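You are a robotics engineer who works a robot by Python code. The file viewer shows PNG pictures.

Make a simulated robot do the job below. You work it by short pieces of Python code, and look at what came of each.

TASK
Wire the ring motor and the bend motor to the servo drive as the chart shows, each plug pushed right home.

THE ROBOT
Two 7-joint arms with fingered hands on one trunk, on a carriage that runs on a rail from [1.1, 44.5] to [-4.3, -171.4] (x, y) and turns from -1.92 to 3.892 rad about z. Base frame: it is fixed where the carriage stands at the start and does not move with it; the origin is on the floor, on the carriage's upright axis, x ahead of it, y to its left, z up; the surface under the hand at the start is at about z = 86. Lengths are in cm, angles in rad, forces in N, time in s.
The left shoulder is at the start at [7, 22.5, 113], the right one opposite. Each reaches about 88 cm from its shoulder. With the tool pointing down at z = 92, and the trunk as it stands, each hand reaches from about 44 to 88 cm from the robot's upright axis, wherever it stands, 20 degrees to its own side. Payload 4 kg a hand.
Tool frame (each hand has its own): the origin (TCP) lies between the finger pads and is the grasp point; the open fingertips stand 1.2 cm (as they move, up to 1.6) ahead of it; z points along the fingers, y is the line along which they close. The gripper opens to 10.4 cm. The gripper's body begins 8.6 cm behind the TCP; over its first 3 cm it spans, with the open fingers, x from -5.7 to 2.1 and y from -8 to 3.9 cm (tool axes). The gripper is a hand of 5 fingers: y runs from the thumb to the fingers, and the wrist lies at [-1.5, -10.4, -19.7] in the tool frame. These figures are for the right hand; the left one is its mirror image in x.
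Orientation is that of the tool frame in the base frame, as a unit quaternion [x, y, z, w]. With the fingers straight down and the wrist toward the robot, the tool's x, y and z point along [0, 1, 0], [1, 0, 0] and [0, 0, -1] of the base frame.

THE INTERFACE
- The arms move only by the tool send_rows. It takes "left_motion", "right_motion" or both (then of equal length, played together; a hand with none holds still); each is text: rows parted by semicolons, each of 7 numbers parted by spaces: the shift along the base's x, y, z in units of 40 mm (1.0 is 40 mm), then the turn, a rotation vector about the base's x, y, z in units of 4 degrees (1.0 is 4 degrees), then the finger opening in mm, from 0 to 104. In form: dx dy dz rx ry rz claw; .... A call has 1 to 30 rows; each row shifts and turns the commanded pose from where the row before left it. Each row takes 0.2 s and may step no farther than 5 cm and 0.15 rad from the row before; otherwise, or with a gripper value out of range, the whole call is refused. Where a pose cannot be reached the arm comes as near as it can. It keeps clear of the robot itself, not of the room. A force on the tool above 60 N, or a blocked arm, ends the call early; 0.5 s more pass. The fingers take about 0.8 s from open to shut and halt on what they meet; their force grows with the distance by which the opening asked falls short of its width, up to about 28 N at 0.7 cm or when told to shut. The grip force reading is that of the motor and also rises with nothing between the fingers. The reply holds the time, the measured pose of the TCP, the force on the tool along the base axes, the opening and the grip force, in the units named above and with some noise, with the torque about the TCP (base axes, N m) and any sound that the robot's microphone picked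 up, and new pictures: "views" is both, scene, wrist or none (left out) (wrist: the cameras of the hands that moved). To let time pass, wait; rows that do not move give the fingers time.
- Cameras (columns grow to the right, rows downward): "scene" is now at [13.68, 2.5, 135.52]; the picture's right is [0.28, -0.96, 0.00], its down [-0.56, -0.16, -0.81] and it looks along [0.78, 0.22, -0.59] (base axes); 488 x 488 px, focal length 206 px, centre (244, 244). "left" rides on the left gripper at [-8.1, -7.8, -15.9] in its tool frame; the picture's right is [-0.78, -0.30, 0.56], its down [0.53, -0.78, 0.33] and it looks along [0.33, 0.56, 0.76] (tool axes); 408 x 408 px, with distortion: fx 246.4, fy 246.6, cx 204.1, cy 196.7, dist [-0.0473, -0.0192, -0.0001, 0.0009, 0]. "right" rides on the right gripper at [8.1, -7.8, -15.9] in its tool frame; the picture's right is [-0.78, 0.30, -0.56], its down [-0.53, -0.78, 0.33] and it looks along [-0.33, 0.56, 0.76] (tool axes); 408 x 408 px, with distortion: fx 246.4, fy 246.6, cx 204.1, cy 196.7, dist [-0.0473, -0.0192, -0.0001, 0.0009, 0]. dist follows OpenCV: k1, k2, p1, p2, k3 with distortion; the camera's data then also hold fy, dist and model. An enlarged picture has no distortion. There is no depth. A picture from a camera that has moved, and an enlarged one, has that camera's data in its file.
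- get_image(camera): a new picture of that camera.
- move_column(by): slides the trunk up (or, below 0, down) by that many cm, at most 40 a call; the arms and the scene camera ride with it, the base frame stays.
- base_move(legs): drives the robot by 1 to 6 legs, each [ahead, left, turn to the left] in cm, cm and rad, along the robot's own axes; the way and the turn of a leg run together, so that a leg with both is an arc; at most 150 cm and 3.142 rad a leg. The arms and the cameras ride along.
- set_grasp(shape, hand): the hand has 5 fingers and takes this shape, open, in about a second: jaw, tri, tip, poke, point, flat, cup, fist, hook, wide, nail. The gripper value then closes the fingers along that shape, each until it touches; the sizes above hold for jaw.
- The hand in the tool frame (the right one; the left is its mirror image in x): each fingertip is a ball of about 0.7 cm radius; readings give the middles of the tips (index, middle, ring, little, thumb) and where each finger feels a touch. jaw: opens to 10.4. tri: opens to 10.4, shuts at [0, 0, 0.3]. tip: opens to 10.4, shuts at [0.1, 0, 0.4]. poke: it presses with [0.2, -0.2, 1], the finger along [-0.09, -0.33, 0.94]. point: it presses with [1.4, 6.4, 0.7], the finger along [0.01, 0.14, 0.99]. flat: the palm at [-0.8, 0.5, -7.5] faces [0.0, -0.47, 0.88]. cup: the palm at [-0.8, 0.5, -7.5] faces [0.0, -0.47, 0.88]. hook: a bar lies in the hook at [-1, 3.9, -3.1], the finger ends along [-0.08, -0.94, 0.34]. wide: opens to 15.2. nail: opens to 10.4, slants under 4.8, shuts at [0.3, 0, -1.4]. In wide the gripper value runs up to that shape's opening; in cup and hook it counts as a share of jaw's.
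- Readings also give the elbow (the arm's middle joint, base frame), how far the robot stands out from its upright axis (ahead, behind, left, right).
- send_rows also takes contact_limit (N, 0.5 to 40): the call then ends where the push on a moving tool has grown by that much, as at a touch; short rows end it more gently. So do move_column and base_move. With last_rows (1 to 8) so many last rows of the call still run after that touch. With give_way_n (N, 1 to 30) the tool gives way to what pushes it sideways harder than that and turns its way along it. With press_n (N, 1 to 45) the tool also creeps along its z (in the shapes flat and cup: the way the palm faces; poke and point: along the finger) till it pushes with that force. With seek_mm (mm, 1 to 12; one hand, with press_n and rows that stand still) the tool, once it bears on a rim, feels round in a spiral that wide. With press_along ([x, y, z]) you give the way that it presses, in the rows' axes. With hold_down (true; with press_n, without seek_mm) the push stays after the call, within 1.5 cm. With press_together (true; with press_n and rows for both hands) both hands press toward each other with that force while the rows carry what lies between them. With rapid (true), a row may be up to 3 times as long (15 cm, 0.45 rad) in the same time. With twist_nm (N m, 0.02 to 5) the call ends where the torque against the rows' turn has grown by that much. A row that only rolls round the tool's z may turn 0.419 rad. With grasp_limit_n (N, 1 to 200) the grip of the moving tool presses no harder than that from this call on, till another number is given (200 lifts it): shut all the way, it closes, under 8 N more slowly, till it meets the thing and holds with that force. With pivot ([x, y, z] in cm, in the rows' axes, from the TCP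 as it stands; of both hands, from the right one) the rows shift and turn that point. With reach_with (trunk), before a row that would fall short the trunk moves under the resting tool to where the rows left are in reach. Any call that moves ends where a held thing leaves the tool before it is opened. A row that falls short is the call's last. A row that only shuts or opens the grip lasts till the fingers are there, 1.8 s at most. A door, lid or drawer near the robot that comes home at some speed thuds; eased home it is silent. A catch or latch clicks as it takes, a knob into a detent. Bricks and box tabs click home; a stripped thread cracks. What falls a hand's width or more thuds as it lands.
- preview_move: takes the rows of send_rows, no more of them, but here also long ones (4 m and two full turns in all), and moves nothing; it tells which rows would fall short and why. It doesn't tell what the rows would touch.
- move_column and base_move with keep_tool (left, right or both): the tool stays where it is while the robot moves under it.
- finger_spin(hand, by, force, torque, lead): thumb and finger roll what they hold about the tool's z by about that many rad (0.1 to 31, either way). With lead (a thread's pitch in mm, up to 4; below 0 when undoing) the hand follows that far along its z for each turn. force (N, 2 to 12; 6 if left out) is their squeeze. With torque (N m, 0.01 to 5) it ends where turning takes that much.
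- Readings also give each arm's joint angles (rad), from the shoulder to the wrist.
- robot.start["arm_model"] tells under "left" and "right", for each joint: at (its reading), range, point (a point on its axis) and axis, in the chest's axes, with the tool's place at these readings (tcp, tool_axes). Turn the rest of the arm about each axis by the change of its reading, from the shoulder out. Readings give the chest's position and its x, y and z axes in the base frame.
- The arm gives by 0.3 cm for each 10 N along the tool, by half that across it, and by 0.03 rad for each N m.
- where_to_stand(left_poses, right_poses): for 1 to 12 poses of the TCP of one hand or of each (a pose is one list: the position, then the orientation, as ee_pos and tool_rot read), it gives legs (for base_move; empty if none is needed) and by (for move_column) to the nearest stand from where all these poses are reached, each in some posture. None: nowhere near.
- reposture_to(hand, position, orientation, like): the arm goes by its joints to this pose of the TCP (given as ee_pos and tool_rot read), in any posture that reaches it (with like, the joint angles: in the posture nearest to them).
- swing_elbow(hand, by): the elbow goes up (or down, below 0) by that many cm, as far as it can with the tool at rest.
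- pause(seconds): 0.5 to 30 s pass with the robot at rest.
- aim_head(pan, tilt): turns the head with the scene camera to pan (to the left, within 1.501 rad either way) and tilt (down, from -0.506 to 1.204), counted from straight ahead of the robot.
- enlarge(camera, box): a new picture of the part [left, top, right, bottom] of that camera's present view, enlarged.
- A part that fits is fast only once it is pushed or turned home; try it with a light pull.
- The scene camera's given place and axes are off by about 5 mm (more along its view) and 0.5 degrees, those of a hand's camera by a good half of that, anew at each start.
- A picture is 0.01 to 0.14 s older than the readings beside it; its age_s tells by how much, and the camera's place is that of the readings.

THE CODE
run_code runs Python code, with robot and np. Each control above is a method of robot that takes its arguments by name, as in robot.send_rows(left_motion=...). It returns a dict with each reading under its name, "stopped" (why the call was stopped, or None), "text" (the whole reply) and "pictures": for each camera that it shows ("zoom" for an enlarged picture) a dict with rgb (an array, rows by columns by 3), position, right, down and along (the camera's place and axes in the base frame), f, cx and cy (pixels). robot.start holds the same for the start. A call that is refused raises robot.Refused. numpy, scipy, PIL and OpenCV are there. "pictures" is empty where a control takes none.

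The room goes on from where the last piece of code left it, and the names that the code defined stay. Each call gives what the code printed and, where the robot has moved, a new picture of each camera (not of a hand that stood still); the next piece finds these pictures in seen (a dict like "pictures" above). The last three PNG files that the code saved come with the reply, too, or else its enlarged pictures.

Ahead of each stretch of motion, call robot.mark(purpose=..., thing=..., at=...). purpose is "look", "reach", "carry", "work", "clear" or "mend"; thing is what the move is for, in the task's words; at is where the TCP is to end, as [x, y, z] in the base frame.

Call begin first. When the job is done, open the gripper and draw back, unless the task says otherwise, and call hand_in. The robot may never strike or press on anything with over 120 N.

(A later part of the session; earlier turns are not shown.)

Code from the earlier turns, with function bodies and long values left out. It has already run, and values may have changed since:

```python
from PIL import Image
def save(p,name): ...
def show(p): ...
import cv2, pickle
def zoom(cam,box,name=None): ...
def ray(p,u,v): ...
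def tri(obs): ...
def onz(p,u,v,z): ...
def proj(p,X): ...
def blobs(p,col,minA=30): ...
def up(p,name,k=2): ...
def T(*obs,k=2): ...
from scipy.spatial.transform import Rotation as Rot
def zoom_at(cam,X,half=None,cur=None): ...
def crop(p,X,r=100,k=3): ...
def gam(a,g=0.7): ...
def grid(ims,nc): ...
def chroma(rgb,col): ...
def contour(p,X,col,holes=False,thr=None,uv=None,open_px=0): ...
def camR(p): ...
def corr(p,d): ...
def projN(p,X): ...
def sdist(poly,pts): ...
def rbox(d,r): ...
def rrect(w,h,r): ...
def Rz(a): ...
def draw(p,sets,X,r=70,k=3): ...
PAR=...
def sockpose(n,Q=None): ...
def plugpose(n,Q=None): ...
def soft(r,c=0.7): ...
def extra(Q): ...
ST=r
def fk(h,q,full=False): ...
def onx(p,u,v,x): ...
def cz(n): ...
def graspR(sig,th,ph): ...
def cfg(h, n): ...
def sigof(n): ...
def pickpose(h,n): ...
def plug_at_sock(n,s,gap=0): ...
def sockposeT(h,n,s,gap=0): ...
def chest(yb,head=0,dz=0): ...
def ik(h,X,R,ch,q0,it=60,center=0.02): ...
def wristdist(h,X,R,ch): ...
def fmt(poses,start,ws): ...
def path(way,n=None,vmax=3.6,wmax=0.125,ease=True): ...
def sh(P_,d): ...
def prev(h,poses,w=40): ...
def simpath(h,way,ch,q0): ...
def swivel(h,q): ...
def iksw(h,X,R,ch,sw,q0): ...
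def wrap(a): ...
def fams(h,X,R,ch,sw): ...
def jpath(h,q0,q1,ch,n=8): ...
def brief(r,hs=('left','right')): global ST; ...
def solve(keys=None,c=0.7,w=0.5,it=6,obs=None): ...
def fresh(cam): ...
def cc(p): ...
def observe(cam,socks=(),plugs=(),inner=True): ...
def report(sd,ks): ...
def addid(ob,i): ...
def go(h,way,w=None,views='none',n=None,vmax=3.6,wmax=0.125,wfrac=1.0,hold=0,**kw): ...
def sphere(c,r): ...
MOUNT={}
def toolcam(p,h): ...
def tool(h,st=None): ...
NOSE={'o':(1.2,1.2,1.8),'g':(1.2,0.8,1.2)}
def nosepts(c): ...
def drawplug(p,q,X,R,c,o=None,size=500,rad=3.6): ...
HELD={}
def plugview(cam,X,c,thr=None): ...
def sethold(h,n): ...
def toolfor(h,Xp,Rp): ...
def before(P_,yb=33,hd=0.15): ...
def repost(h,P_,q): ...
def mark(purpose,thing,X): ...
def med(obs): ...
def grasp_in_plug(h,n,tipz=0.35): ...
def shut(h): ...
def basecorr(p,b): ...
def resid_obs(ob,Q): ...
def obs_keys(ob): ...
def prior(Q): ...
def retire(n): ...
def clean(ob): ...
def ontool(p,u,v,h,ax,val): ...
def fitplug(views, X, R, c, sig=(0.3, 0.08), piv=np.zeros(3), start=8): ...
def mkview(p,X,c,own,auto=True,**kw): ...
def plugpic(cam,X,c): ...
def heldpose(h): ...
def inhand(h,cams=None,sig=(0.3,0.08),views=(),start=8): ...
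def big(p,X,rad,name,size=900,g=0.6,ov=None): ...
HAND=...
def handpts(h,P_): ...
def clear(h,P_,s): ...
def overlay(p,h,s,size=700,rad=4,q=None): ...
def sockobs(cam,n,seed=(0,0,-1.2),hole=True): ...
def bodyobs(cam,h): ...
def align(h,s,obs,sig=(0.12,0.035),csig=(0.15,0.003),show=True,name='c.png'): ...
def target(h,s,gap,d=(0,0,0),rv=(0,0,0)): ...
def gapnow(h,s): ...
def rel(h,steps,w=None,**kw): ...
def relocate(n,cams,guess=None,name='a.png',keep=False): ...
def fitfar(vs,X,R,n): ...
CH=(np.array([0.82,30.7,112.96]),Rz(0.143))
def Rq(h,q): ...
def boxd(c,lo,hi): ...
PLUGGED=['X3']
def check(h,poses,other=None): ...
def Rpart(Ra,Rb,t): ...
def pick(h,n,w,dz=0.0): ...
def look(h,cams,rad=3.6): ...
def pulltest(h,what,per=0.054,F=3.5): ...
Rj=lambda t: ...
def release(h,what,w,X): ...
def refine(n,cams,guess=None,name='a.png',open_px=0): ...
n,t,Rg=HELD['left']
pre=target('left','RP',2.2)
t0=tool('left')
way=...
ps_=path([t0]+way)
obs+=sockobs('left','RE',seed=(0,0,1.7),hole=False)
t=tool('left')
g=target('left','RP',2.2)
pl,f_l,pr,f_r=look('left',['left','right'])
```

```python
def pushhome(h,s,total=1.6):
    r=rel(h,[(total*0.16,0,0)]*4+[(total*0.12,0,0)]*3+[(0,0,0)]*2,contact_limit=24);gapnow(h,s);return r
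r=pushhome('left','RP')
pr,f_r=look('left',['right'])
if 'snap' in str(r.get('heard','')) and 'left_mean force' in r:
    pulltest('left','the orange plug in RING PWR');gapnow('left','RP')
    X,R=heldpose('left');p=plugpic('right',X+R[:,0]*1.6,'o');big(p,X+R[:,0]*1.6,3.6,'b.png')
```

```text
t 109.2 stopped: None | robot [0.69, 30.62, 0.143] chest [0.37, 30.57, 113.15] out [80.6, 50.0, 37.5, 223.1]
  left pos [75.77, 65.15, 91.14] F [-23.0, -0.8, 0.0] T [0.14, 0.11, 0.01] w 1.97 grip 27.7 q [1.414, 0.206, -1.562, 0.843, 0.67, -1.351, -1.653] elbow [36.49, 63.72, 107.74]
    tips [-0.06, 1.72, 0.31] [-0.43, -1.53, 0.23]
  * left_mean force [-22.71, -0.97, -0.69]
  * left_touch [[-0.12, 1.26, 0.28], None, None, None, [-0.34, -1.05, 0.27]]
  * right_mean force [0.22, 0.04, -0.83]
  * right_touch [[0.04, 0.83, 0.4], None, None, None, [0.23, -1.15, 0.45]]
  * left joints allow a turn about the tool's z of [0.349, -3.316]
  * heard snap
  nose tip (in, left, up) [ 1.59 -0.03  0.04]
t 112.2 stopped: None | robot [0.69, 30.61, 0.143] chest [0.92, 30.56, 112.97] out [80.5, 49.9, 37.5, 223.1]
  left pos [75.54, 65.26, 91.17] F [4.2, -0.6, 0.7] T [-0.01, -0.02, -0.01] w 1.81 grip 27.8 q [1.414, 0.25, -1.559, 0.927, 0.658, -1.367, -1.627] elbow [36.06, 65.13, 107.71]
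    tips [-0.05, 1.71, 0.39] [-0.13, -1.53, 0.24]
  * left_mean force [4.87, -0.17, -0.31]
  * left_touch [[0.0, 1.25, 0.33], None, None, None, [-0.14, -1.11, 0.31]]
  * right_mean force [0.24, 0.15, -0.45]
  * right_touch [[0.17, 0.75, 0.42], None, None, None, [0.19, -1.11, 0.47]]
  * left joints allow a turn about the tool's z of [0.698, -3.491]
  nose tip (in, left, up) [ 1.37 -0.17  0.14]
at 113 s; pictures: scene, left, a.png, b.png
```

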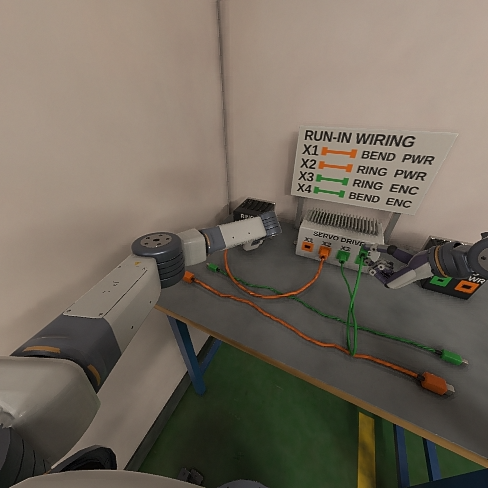

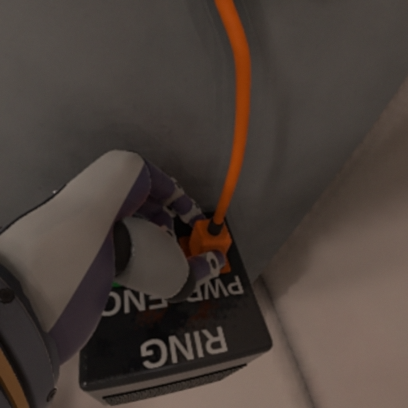

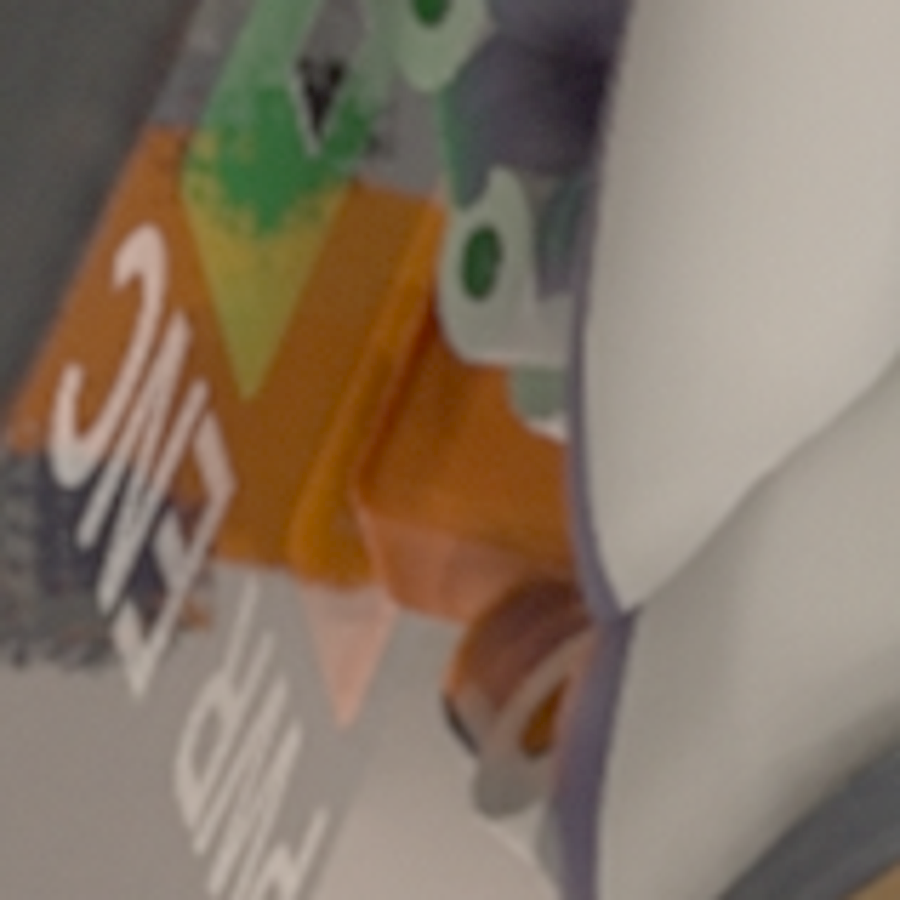

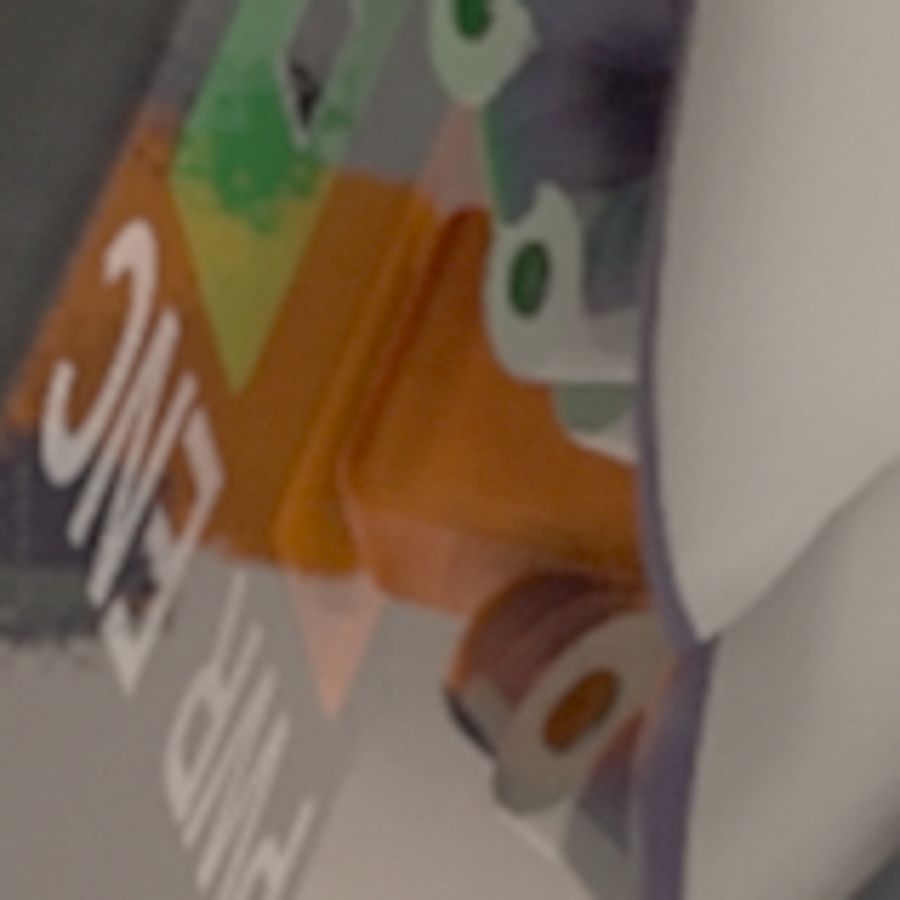

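```python
PLUGGED.append('RP')
RSTD=np.array([[0,1,0],[1,0,0],[0,0,-1.]]).T
t0=tool('left');waitL=(np.array([68.,67,116]),RSTD)
way=[sh(t0,[-1.8,-3.0,0.3]),(t0[0]+[-4.5,-5,6],Rpart(t0[1],RSTD,0.08)),(np.array([69.,62,106]),Rpart(t0[1],RSTD,0.5)),waitL]
ps_=path([t0]+way,wmax=0.135);print(len(ps_));check('left',ps_[2:]);prev('left',way,38)
q=np.array(ST['left_joint angles'])
for P_ in ps_[3::4]:
    q,err,el=ik('left',*P_,CH,q,it=25,center=0.003);print(np.round(P_[0]),q,round(err,2),np.round(el))
g=target('right','RE',-1.2);print(wristdist('right',*g,CH),wristdist('right',*g,(CH[0]+[0,0,5],CH[1])))
release('left','the orange plug in RING PWR',38,waitL[0])
r=go('left',way,wmax=0.135)
```

```text
25
{'table': (3.2, 'row', 0, 'pt', 2), 'drive': (8.5, 'row', 3, 'pt', 11), 'ring': (3.5, 'row', 0, 'pt', 12), 'bend': (39.9, 'row', 0, 'pt', 15), 'X3': (19.3, 'row', 0, 'pt', 15), 'X3cab': (17.8, 'row', 0, 'pt', 15), 'X2': (15.0, 'row', 0, 'pt', 15), 'X2cab': (13.3, 'row', 0, 'pt', 15), 'RP': (2.6, 'row', 0, 'pt', 12), 'RPcab': (3.2, 'row', 0, 'pt', 0)}
left every row is in reach
left fingertips at the last pose, as now bent (base frame): [[69.5, 67.1, 115.8], [67.6, 67.9, 122.1], [67.4, 69.6, 122.8], [67.2, 70.8, 123.2], [66.3, 66.9, 116.0]]
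[71. 60. 96.] [ 1.47  0.26 -1.49  1.14  0.7  -1.6  -1.43] 0.0 [ 36.  66. 110.]
[ 70.  61. 102.] [ 1.54  0.26 -1.32  1.08  0.81 -1.69 -1.13] 0.0 [ 37.  65. 112.]
[ 69.  62. 105.] [ 1.59  0.28 -1.18  0.99  0.89 -1.7  -0.81] 0.0 [ 36.  66. 114.]
[ 69.  63. 109.] [ 1.63  0.33 -1.05  0.95  0.96 -1.69 -0.47] 0.0 [ 35.  68. 116.]
[ 68.  65. 113.] [ 1.65  0.43 -0.93  0.97  1.01 -1.65 -0.1 ] 0.0 [ 34.  71. 117.]
[ 68.  67. 116.] [ 1.65  0.5  -0.87  1.02  1.03 -1.61  0.18] 0.0 [ 32.  73. 117.]
65.5726875500954 66.49221423974026
t 117.0 stopped: None | robot [0.69, 30.62, 0.143] chest [0.71, 30.63, 113.09] out [80.6, 50.0, 37.5, 223.1]
  left pos [75.48, 65.26, 91.12] F [0.3, 0.1, 1.2] T [-0.03, -0.02, 0.0] w 3.65 grip 0.1 q [1.414, 0.246, -1.559, 0.92, 0.66, -1.368, -1.628] elbow [36.42, 64.98, 108.08]
    tips [0.02, 2.7, 0.46] [-0.12, -2.64, 0.39]
  * right_touch [[0.09, 0.82, 0.37], None, None, None, [0.16, -0.99, 0.33]]
  * left joints allow a turn about the tool's z of [0.524, -3.491]
t 122.8 stopped: None | robot [0.69, 30.62, 0.143] chest [0.7, 30.63, 113.08] out [76.6, 50.0, 43.8, 223.1]
  left pos [68.06, 66.93, 116.28] F [0.1, -1.2, 0.6] T [0.0, 0.01, 0.01] w 3.52 grip 0.2 q [1.604, 0.454, -0.71, 1.011, 0.899, -1.665, 0.162] elbow [33.42, 71.98, 115.66]
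    tips [-0.01, 2.56, 0.44] [-0.04, -2.72, 0.4]
  * right_touch [[0.05, 0.77, 0.38], None, None, None, [0.17, -0.97, 0.34]]
  * left joints allow a turn about the tool's z of [0.698, -1.396]
  rows 25 err [0.07 0.01 0.35] [0.004, 0.001, -0.003]
at 123 s; pictures: scene, left
```

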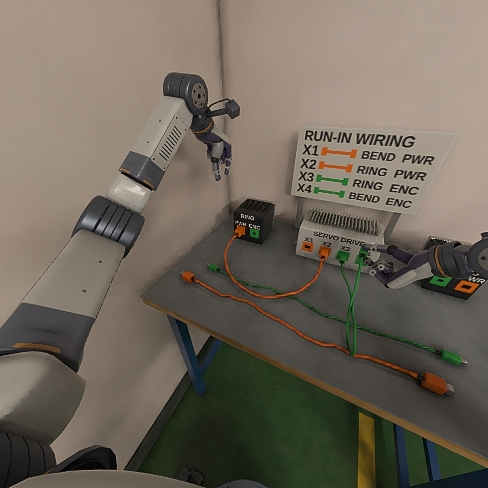

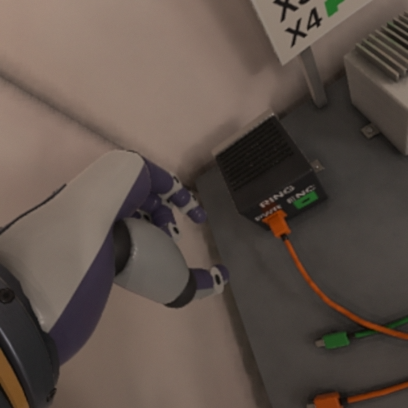

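```python
def elbowlow(h,q,ch):
    _,_,pts,ax=fk(h,q,True);e=ch[0]+ch[1]@pts[3];a=ch[1]@ax[3]
    return e,e[2]-5.7*abs(a[2])-5.7*np.sqrt(1-a[2]**2)
q0=np.array(ST['right_joint angles']);print(q0,swivel('right',q0),elbowlow('right',q0,CH))
t0=tool('right');g=target('right','RE',2.2)
for X in ([63,27,108],[65,33,109],[67,40,108],[68,46,105]):
    for sw in (0.35,0.7,1.0):
        q,e=iksw('right',np.array(X,float),t0[1],CH,sw,q0);print(X,sw,'q7 %.2f'%q[6],elbowlow('right',q,CH))
CH2=(CH[0],Rz(0.29));print(wristdist('right',*target('right','RE',-1.2),CH2))
c,r_=handpts('right',target('right','RE',0));print('camera',c[-1])
fresh('scene');up(zoom('scene',[280,190,362,272]),'a.png');zs=zoom('scene',[280,190,362,272]);zs['cam']='scene'
```

```text
[ 0.75  0.59 -0.27  1.94  1.19 -1.59  3.  ] 0.6125990776907916 (array([34.2 , -5.98, 93.42]), np.float64(85.48072858372412))
[63, 27, 108] 0.35 q7 2.99 (array([37.95,  2.28, 93.47]), np.float64(86.17615556877038))
[63, 27, 108] 0.7 q7 3.12 (array([37.61, -5.43, 97.84]), np.float64(89.81880612412056))
[63, 27, 108] 1.0 q7 3.18 (array([ 36.88, -10.51, 103.47]), np.float64(95.55299224251024))
[65, 33, 109] 0.35 q7 3.01 (array([39.86,  6.61, 95.17]), np.float64(87.88254946640538))
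[65, 33, 109] 0.7 q7 3.16 (array([40.47, -0.71, 99.32]), np.float64(91.29995194049901))
[65, 33, 109] 1.0 q7 3.24 (array([ 40.37,  -5.6 , 104.66]), np.float64(96.73995132107409))
[67, 40, 108] 0.35 q7 3.01 (array([40.48, 11.36, 96.09]), np.float64(88.79672215961995))
[67, 40, 108] 0.7 q7 3.17 (array([42.08,  4.75, 99.97]), np.float64(91.94115039363322))
[67, 40, 108] 1.0 q7 3.27 (array([ 42.77,   0.3 , 104.95]), np.float64(97.04322337097479))
[68, 46, 105] 0.35 q7 3.00 (array([39.86, 14.93, 95.81]), np.float64(88.50445479945404))
[68, 46, 105] 0.7 q7 3.17 (array([42.21,  9.08, 99.44]), np.float64(91.40964242531048))
[68, 46, 105] 1.0 q7 3.28 (array([ 43.56,   5.17, 104.11]), np.float64(96.22279012320925))
62.15588668648777
camera [ 74.46  41.69 100.6 ]
at 126 s; pictures: a.png
```

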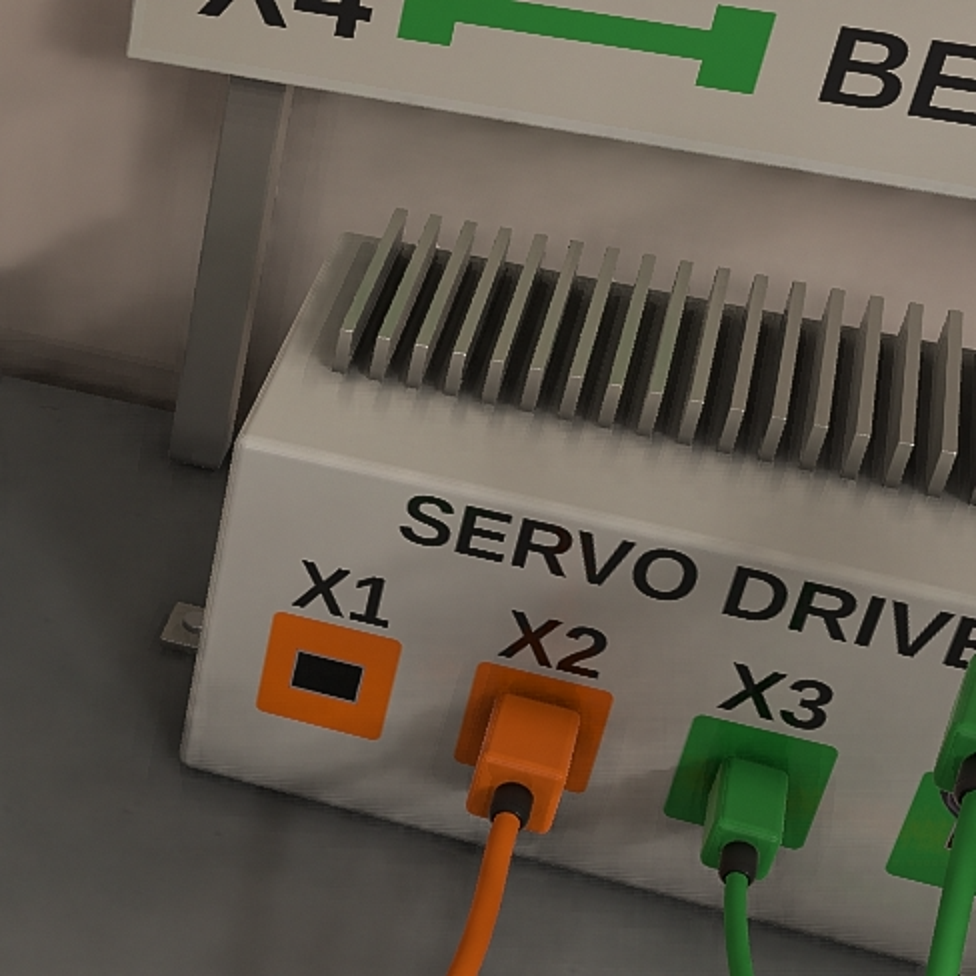

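```python
ql=np.array(ST['left_joint angles']);CH=(np.array(ST['chest position']),Rz(0.143))
_,_,pts,ax=fk('left',ql,True);e=CH[0]+CH[1]@pts[3];a=CH[1]@ax[3]
p=zoom_at('scene',e,70);q=cc(p);u=np.cross(a,[0,0,1]);u/=np.linalg.norm(u);v=np.cross(a,u)
im=np.ascontiguousarray(gam(cv2.resize(p['rgb'],(976,976))))
for s_ in(-5.7,5.7):
    c=np.array([e+s_*a+5.7*(np.cos(t)*u+np.sin(t)*v) for t in np.linspace(0,6.28,40)]);cv2.polylines(im,[(projN(q,c)*2).astype(np.int32)],True,(255,255,0),1)
Image.fromarray(im).save('a.png')
def maxsw(h,P_,ch,q0):
    for sw in np.arange(1.3,-0.6,-0.1):
        q,e=iksw(h,*P_,ch,sw,q0)
        if abs(q[6])<2.98 and abs(q[5])<1.98: return round(sw,1),q,elbowlow(h,q,ch)
for hd,dy,dz in[(0.29,0,0),(0.29,0,4),(0.29,0,8),(0.2,5,0),(0.2,5,5),(0.143,8,4),(0.35,0,8)]:
    ch=(CH[0]+[0,dy,dz],Rz(hd));print(hd,dy,dz,round(wristdist('right',*target('right','RE',-1.2),ch),1),maxsw('right',target('right','RE',3),ch,q0))
```

```text
0.29 0 0 62.3 (np.float64(0.4), array([ 0.94, -0.06, -0.54,  1.06,  0.59, -1.11,  2.95]), (array([40.03, 22.24, 94.4 ]), np.float64(86.94495823733342)))
0.29 0 4 63.1 (np.float64(0.5), array([ 0.92, -0.03, -0.65,  1.01,  0.66, -0.99,  2.96]), (array([40.08, 21.1 , 97.83]), np.float64(90.12987665698185)))
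0.29 0 8 64.1 (np.float64(0.6), array([ 0.92, -0.  , -0.75,  0.93,  0.73, -0.87,  2.96]), (array([ 40.15,  20.47, 101.6 ]), np.float64(93.72333845751243)))
0.2 5 0 61.9 (np.float64(0.5), array([ 0.95, -0.03, -0.64,  1.1 ,  0.71, -1.1 ,  2.94]), (array([39.56, 22.65, 94.56]), np.float64(86.83962720264905)))
0.2 5 5 62.9 (np.float64(0.7), array([ 0.96,  0.04, -0.84,  1.03,  0.83, -0.93,  2.97]), (array([40.09, 20.74, 99.66]), np.float64(91.64745284251462)))
0.143 8 4 62.6 (np.float64(0.8), array([ 1.  ,  0.07, -0.93,  1.06,  0.93, -0.92,  2.97]), (array([40.01, 20.79, 99.84]), np.float64(91.78456361645519)))
0.35 0 8 62.7 (np.float64(0.5), array([ 0.85,  0.04, -0.62,  1.03,  0.65, -0.93,  2.95]), (array([39.96, 20.84, 99.72]), np.float64(92.04786933906736)))
at 126 s; pictures: a.png
```

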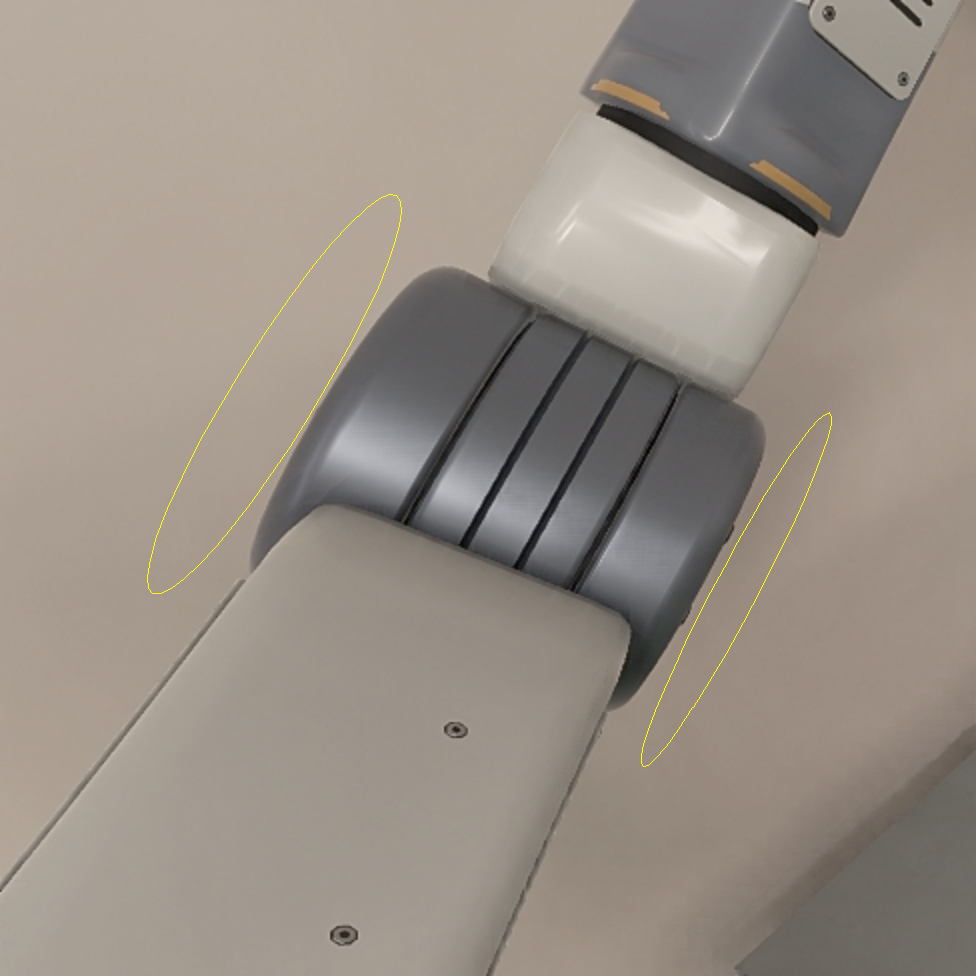

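```python
mark('carry','left plug of the far green cable to RING ENC',target('right','RE',2.2)[0])
r=robot.move_column(by=6)
r=robot.base_move(legs=[[0,0,0.16]]);brief(r)
CH=(np.array(ST['chest position']),np.array(ST['chest axes']).T)
ims=inhand('right',['right','scene']);print(HELD['right'])
n1,i1=observe('left',['RE']);n2,i2=observe('scene',['RE','X1']);print(med(n1),med(n2))
Image.fromarray(grid(ims+i1+i2,3)).save('a.png')
```

```text
t 129.2 stopped: None | robot [0.95, 30.57, 0.301] chest [0.76, 30.66, 118.87] out [76.6, 84.6, 44.1, 216.1]
  left pos [61.38, 77.28, 122.3] F [0.0, -1.1, 0.3] T [0.0, -0.03, -0.03] w 3.52 grip 0.0 q [1.613, 0.461, -0.73, 1.009, 0.916, -1.658, 0.166] elbow [26.2, 76.88, 121.48]
    tips [-0.01, 2.56, 0.44] [-0.04, -2.72, 0.4]
  right pos [62.28, 33.88, 109.72] F [-0.3, 0.3, -0.8] T [-0.02, -0.03, -0.01] w 1.0 grip 12.8 q [0.752, 0.593, -0.265, 1.944, 1.194, -1.592, 3.005] elbow [39.93, -0.3, 99.55]
    tips [0.05, 1.16, 0.42] [0.24, -1.63, 0.28]
  * right_touch [[0.09, 0.78, 0.35], None, None, None, [0.26, -1.06, 0.45]]
 in hand: shift [ 0.21 -0.07 -0.2 ] turn deg [-0.64 -9.01 -2.33] sd [0.02 0.05 0.07] [1.78 0.86 1.14] inl 0.52 slack [ 0.   -0.    0.06 -0.08]
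('G1L', array([ 0.37, -0.17,  0.8 ]), array([[ 0.93,  0.01,  0.37],
       [-0.02, -1.  ,  0.08],
       [ 0.37, -0.08, -0.93]]))
[3.69] [0.67, 0.48]
at 132 s; pictures: scene, right, left, a.png
```

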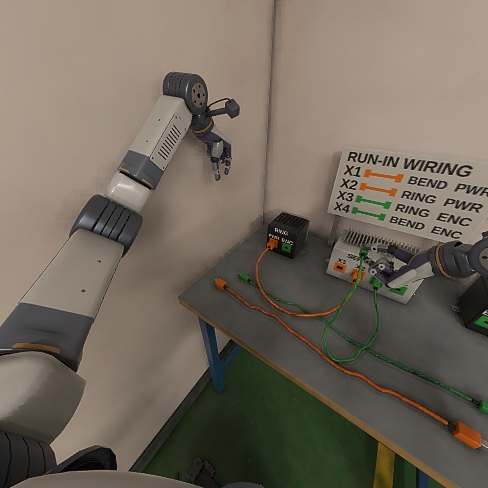

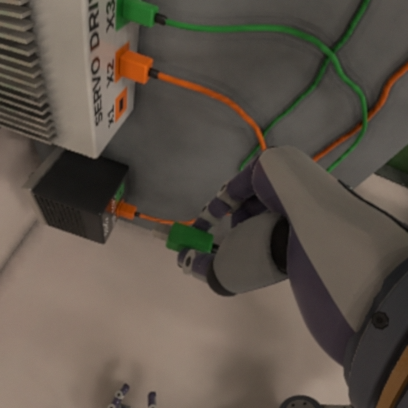

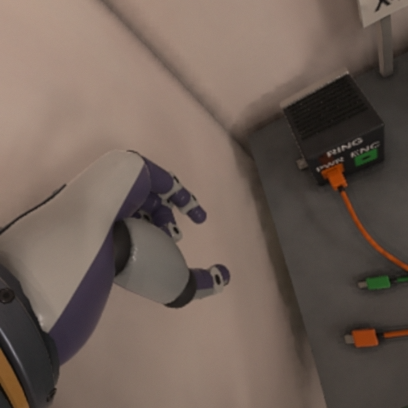

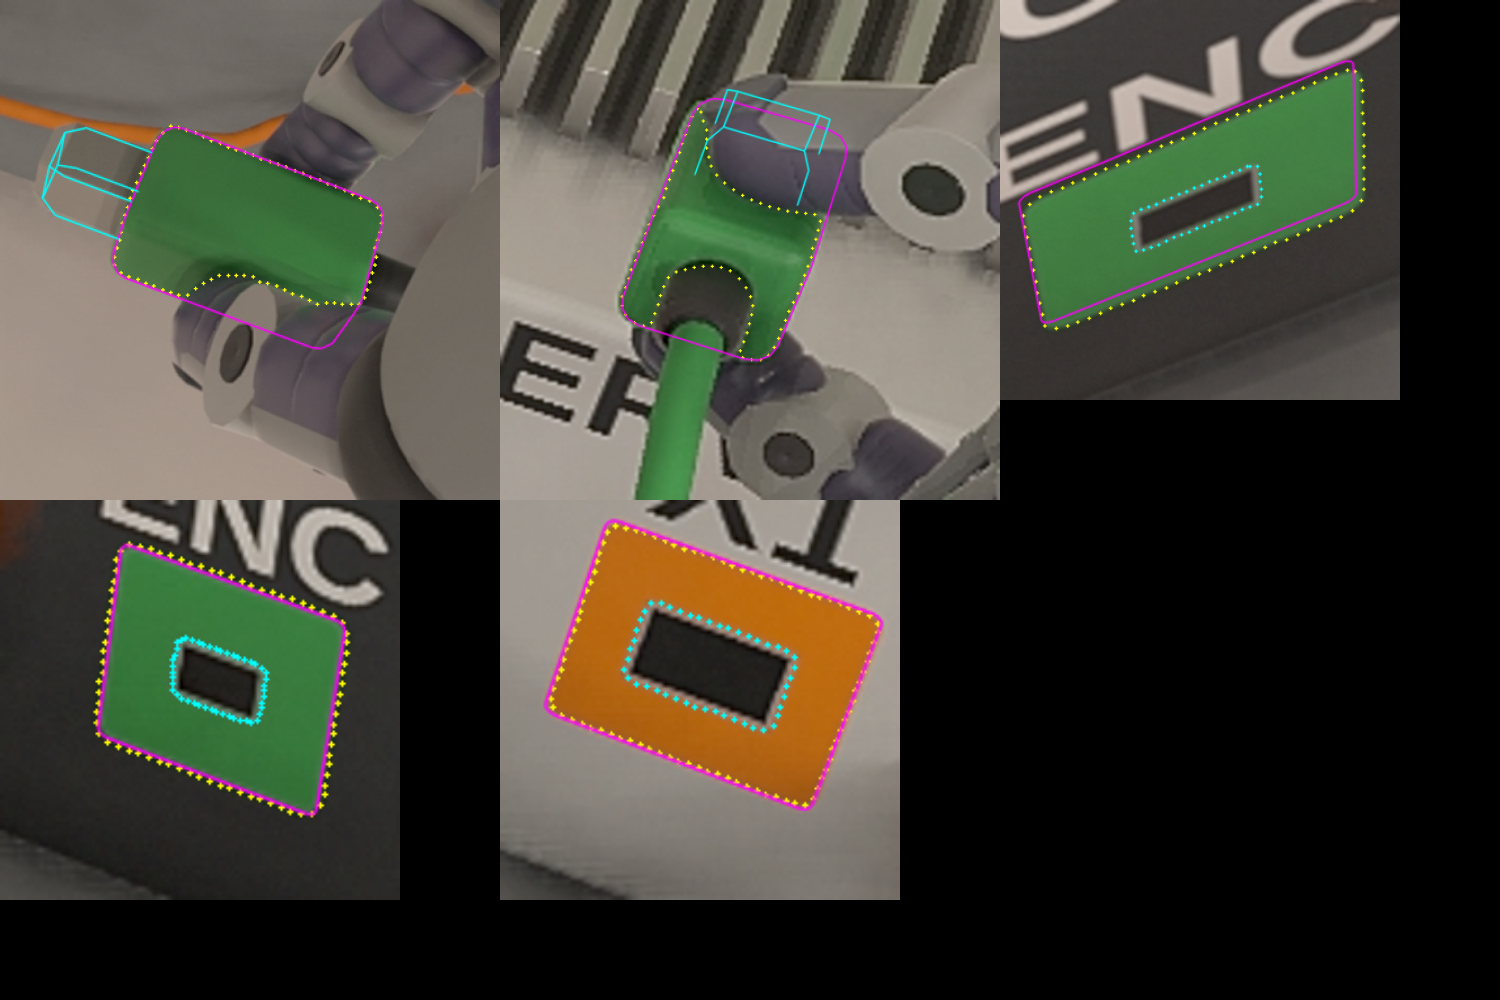

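```python
t0=tool('right');g=target('right','RE',5.0);g=(g[0],Rpart(t0[1],g[1],0.5))
way=[(np.array([66,50,99.]),g[1]),sh(g,[-1.2,-0.8,1.0]),g]
check('right',path([t0]+way));prev('right',way+[target('right','RE',2.2),target('right','RE',-1.0)],0)
for P_ in way: print(maxsw('right',P_,CH,np.array(ST['right_joint angles'])))
r=go('right',way,n=16,hold=1)
ims=inhand('right',['right','scene','left']);print(HELD['right'])
Image.fromarray(grid(ims,3)).save('a.png')
fresh('scene');up(zoom('scene',[200,200,420,420]),'b.png')
```

```text
{'table': (1.4, 'row', 11, 'pt', 2), 'drive': (1.7, 'row', 11, 'pt', 14), 'ring': (6.1, 'row', 11, 'pt', 12), 'bend': (25.0, 'row', 0, 'pt', 14), 'X3': (13.7, 'row', 9, 'pt', 14), 'X3cab': (12.3, 'row', 3, 'pt', 3), 'X2': (8.7, 'row', 11, 'pt', 14), 'X2cab': (8.7, 'row', 5, 'pt', 3), 'RP': (5.3, 'row', 11, 'pt', 12), 'RPcab': (4.8, 'row', 11, 'pt', 12)}
right every row is in reach
right fingertips at the last pose, as now bent (base frame): [[76.2, 59.4, 89.6], [72.9, 54.2, 91.5], [71.2, 54.1, 91.8], [69.9, 54.2, 91.9], [76.3, 59.5, 92.4]]
(np.float64(0.6), array([ 0.79,  0.29, -0.58,  1.59,  0.87, -1.27,  2.95]), (array([40.15, 10.48, 96.85]), np.float64(88.94117179123813)))
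(np.float64(0.9), array([ 0.99,  0.2 , -0.98,  1.16,  1.  , -0.87,  2.97]), (array([ 43.14,  14.89, 101.3 ]), np.float64(93.26444410864842)))
(np.float64(1.1), array([ 1.1 ,  0.21, -1.18,  1.06,  1.16, -0.74,  2.98]), (array([ 44.63,  15.38, 104.16]), np.float64(96.3472305304844)))
t 135.8 stopped: None | robot [0.95, 30.57, 0.301] chest [0.69, 30.62, 118.94] out [76.6, 84.6, 44.1, 216.1]
  right pos [70.15, 59.37, 90.67] F [0.5, 0.6, -0.4] T [-0.03, 0.02, 0.02] w 1.07 grip 12.6 q [0.836, -0.016, -0.538, 1.058, 0.726, -1.038, 2.709] elbow [38.73, 20.88, 97.62]
    tips [0.05, 1.16, 0.42] [0.34, -1.53, 0.35]
  * right_touch [[0.08, 0.77, 0.42], None, None, None, [0.22, -1.02, 0.26]]
  * right joints allow a turn about the tool's z of [1.047, -1.571]
  rows 17 err [ 0.07  0.01 -0.03] [-0.0, 0.002, -0.001]
 in hand: shift [-0.01 -0.07  0.05] turn deg [ 0.19  4.22 -1.04] sd [0.01 0.04 0.06] [1.25 0.69 1.31] inl 0.50 slack [ 0.   -0.    0.05 -0.11 -0.14 -0.27]
('G1L', array([ 0.36, -0.09,  0.79]), array([[ 0.9 ,  0.03,  0.43],
       [-0.01, -1.  ,  0.08],
       [ 0.43, -0.07, -0.9 ]]))
at 136 s; pictures: scene, right, a.png, b.png
```

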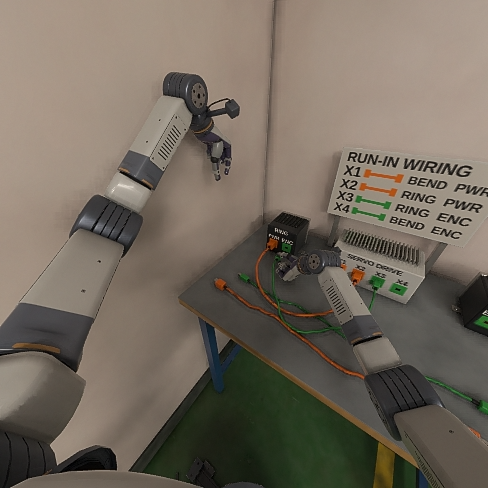

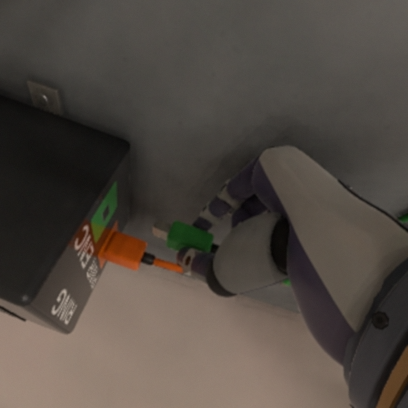

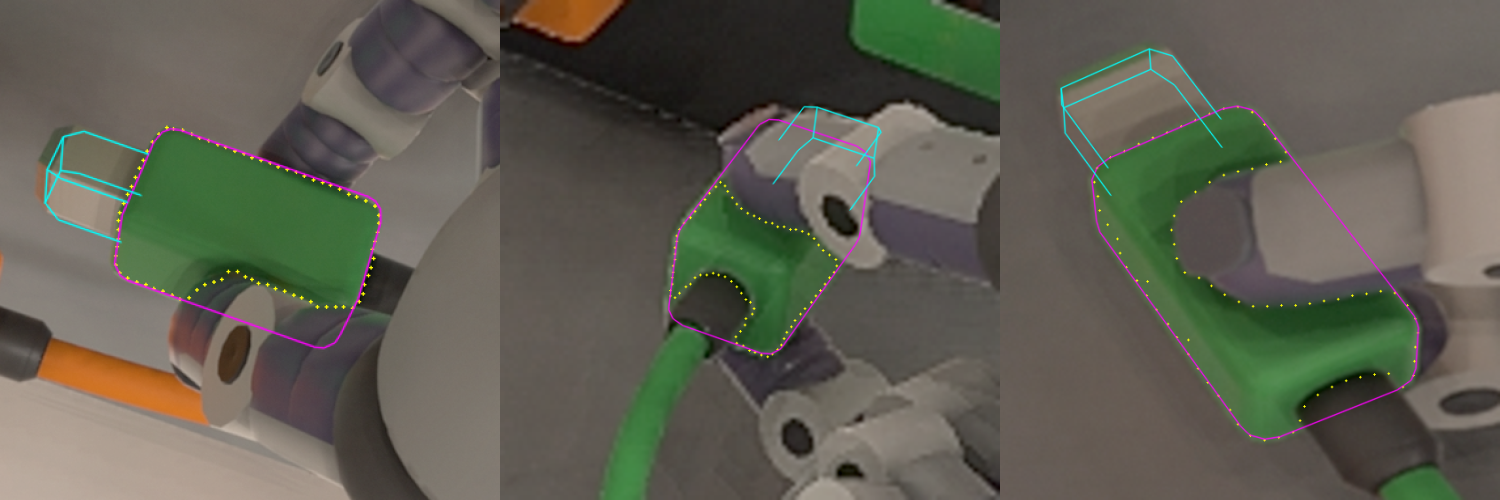

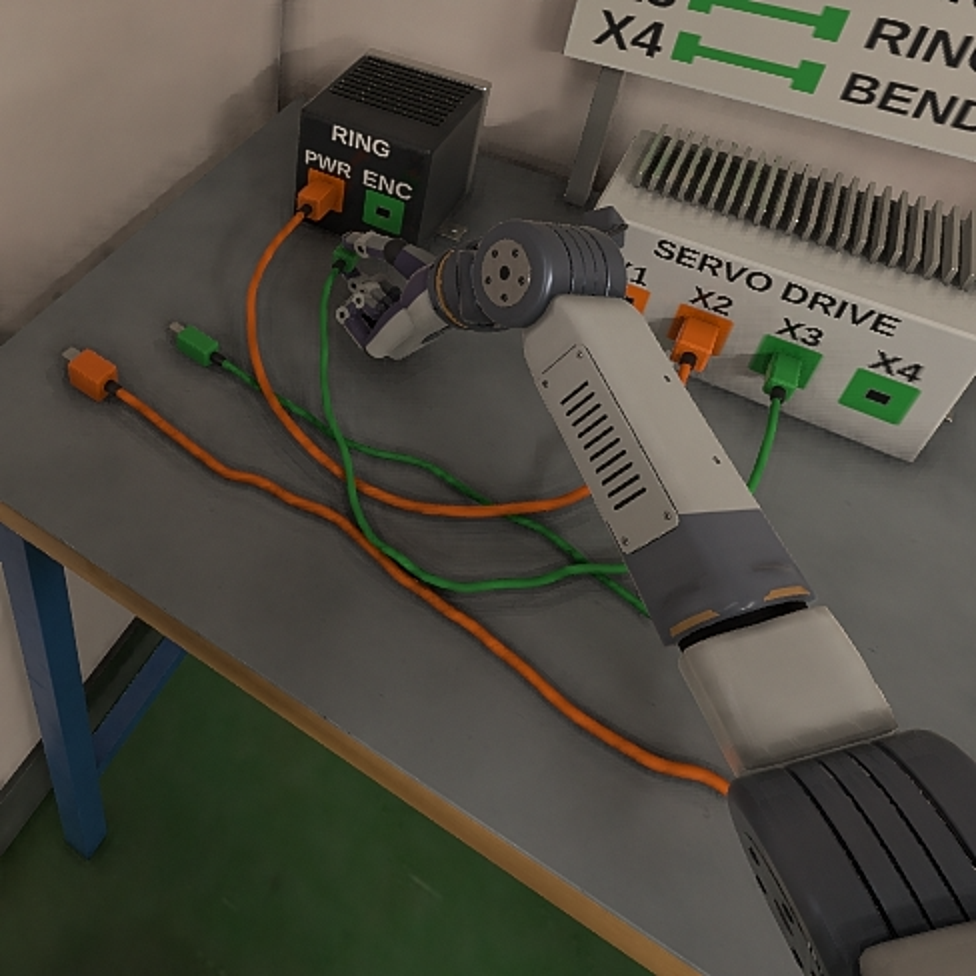

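```python
def cambox(h,P_,hw=(1.6,1.6),z0=-2.0,z1=0.0):
    t,Rm=MOUNT[h];d=PAR['cam_'+h][:3]
    B=np.array([[i*hw[0],j*hw[1],k] for i in(-1,1) for j in(-1,1) for k in(z0,z1)])
    return P_[0]+(t+(B+d)@Rm.T)@P_[1].T
def drawbox(p,B,size=800):
    q=cc(p);k=size/p['rgb'].shape[0];im=np.ascontiguousarray(gam(cv2.resize(p['rgb'],(size,size),interpolation=cv2.INTER_CUBIC)));N=projN(q,B)*k
    for a,b in[(0,1),(2,3),(4,5),(6,7),(0,2),(1,3),(4,6),(5,7),(0,4),(1,5),(2,6),(3,7)]: cv2.line(im,tuple(N[a].astype(int)),tuple(N[b].astype(int)),(255,255,0),1,cv2.LINE_AA)
    return im
ims=[]
for h in('left','right'):
    B=cambox(h,tool(h));fresh('scene');p=zoom_at('scene',B.mean(0),24);ims.append(drawbox(p,B))
Image.fromarray(grid(ims,2)).save('a.png')
for rv in(0,-0.05): print(np.round(cambox('right',target('right','RE',-0.3,rv=(rv,0,0))),1))
```

```text
[[ 77.3  40.  100.6]
 [ 77.4  41.6  99.4]
 [ 76.3  41.9 102.9]
 [ 76.4  43.5 101.7]
 [ 74.3  39.5  99.7]
 [ 74.4  41.1  98.5]
 [ 73.3  41.4 102.1]
 [ 73.4  43.  100.8]]
[[ 77.4  40.5 101.6]
 [ 77.4  42.  100.2]
 [ 76.3  42.6 103.8]
 [ 76.4  44.1 102.5]
 [ 74.3  40.  100.7]
 [ 74.4  41.5  99.4]
 [ 73.3  42.  103. ]
 [ 73.4  43.5 101.7]]
at 136 s; pictures: a.png
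```

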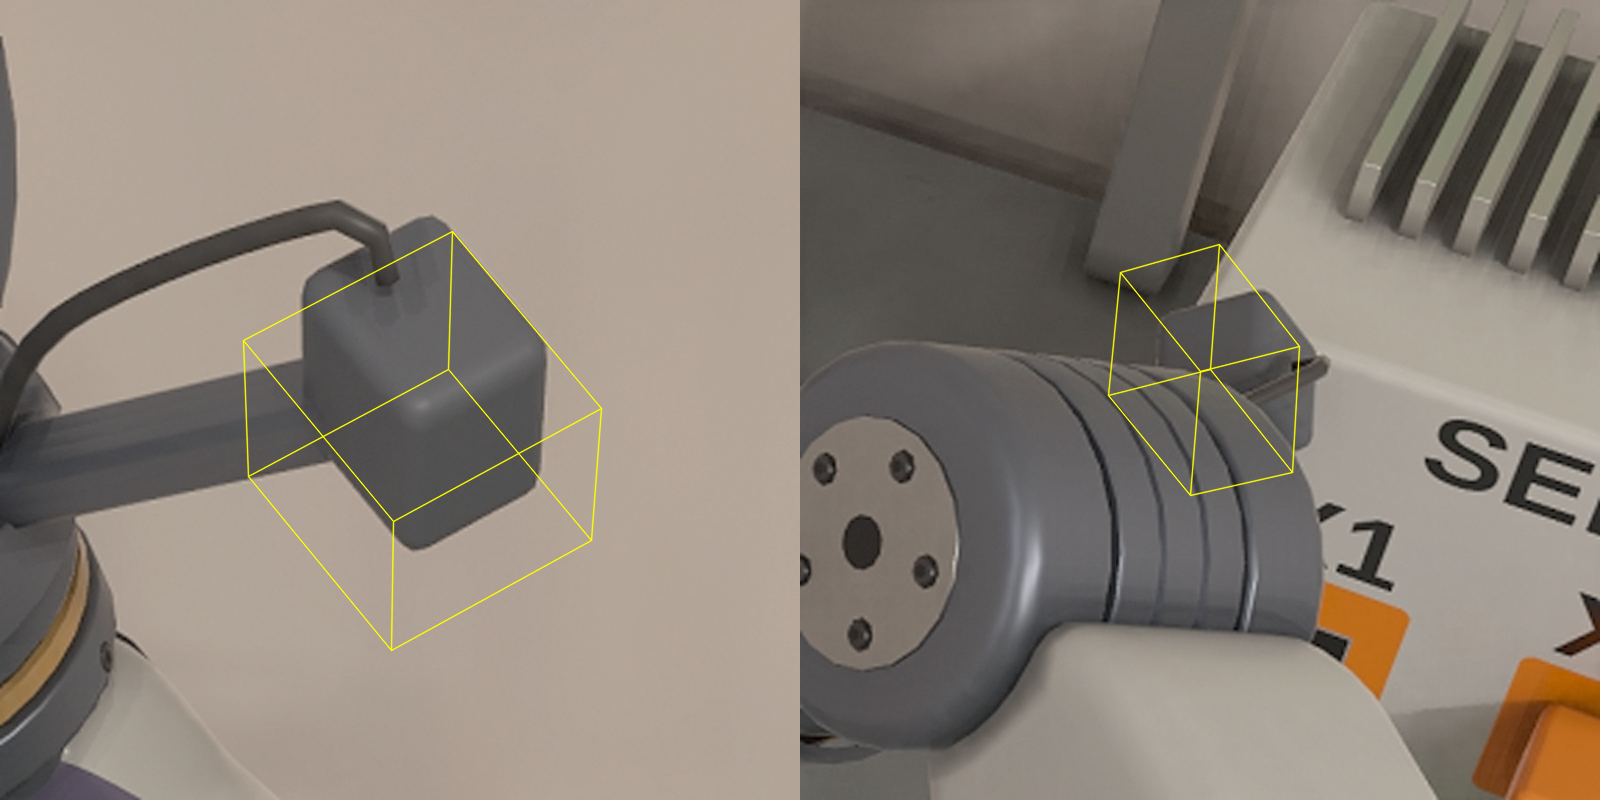

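```python
HAND[-1]=[8.6,-8.7,-17.2,1.9];NOSE['g']=(1.25,0.85,1.22)
pre=target('right','RE',2.2,rv=(-0.025,0,0))
r=go('right',[pre],n=5,hold=1)
pr,f_r,pl,f_l,ps,f_s=look('right',['right','left','scene'],rad=3.4)
```

```text
t 137.6 stopped: None | robot [0.95, 30.57, 0.301] chest [0.69, 30.61, 118.89] out [79.0, 84.6, 44.0, 216.1]
  right pos [72.55, 59.47, 90.96] F [-0.3, 0.5, -0.7] T [0.02, 0.02, 0.05] w 1.12 grip 12.3 q [0.901, -0.019, -0.599, 0.967, 0.688, -0.962, 2.779] elbow [39.95, 21.02, 99.03]
    tips [0.05, 1.16, 0.42] [0.34, -1.53, 0.35]
  * right_touch [[0.09, 0.76, 0.37], None, None, None, [0.21, -0.96, 0.34]]
  * right joints allow a turn about the tool's z of [1.047, -1.571]
  rows 6 err [-0.09  0.16  0.08] [-0.001, 0.001, 0.003]
at 138 s; pictures: scene, right, a.png, b.png, c.png
```

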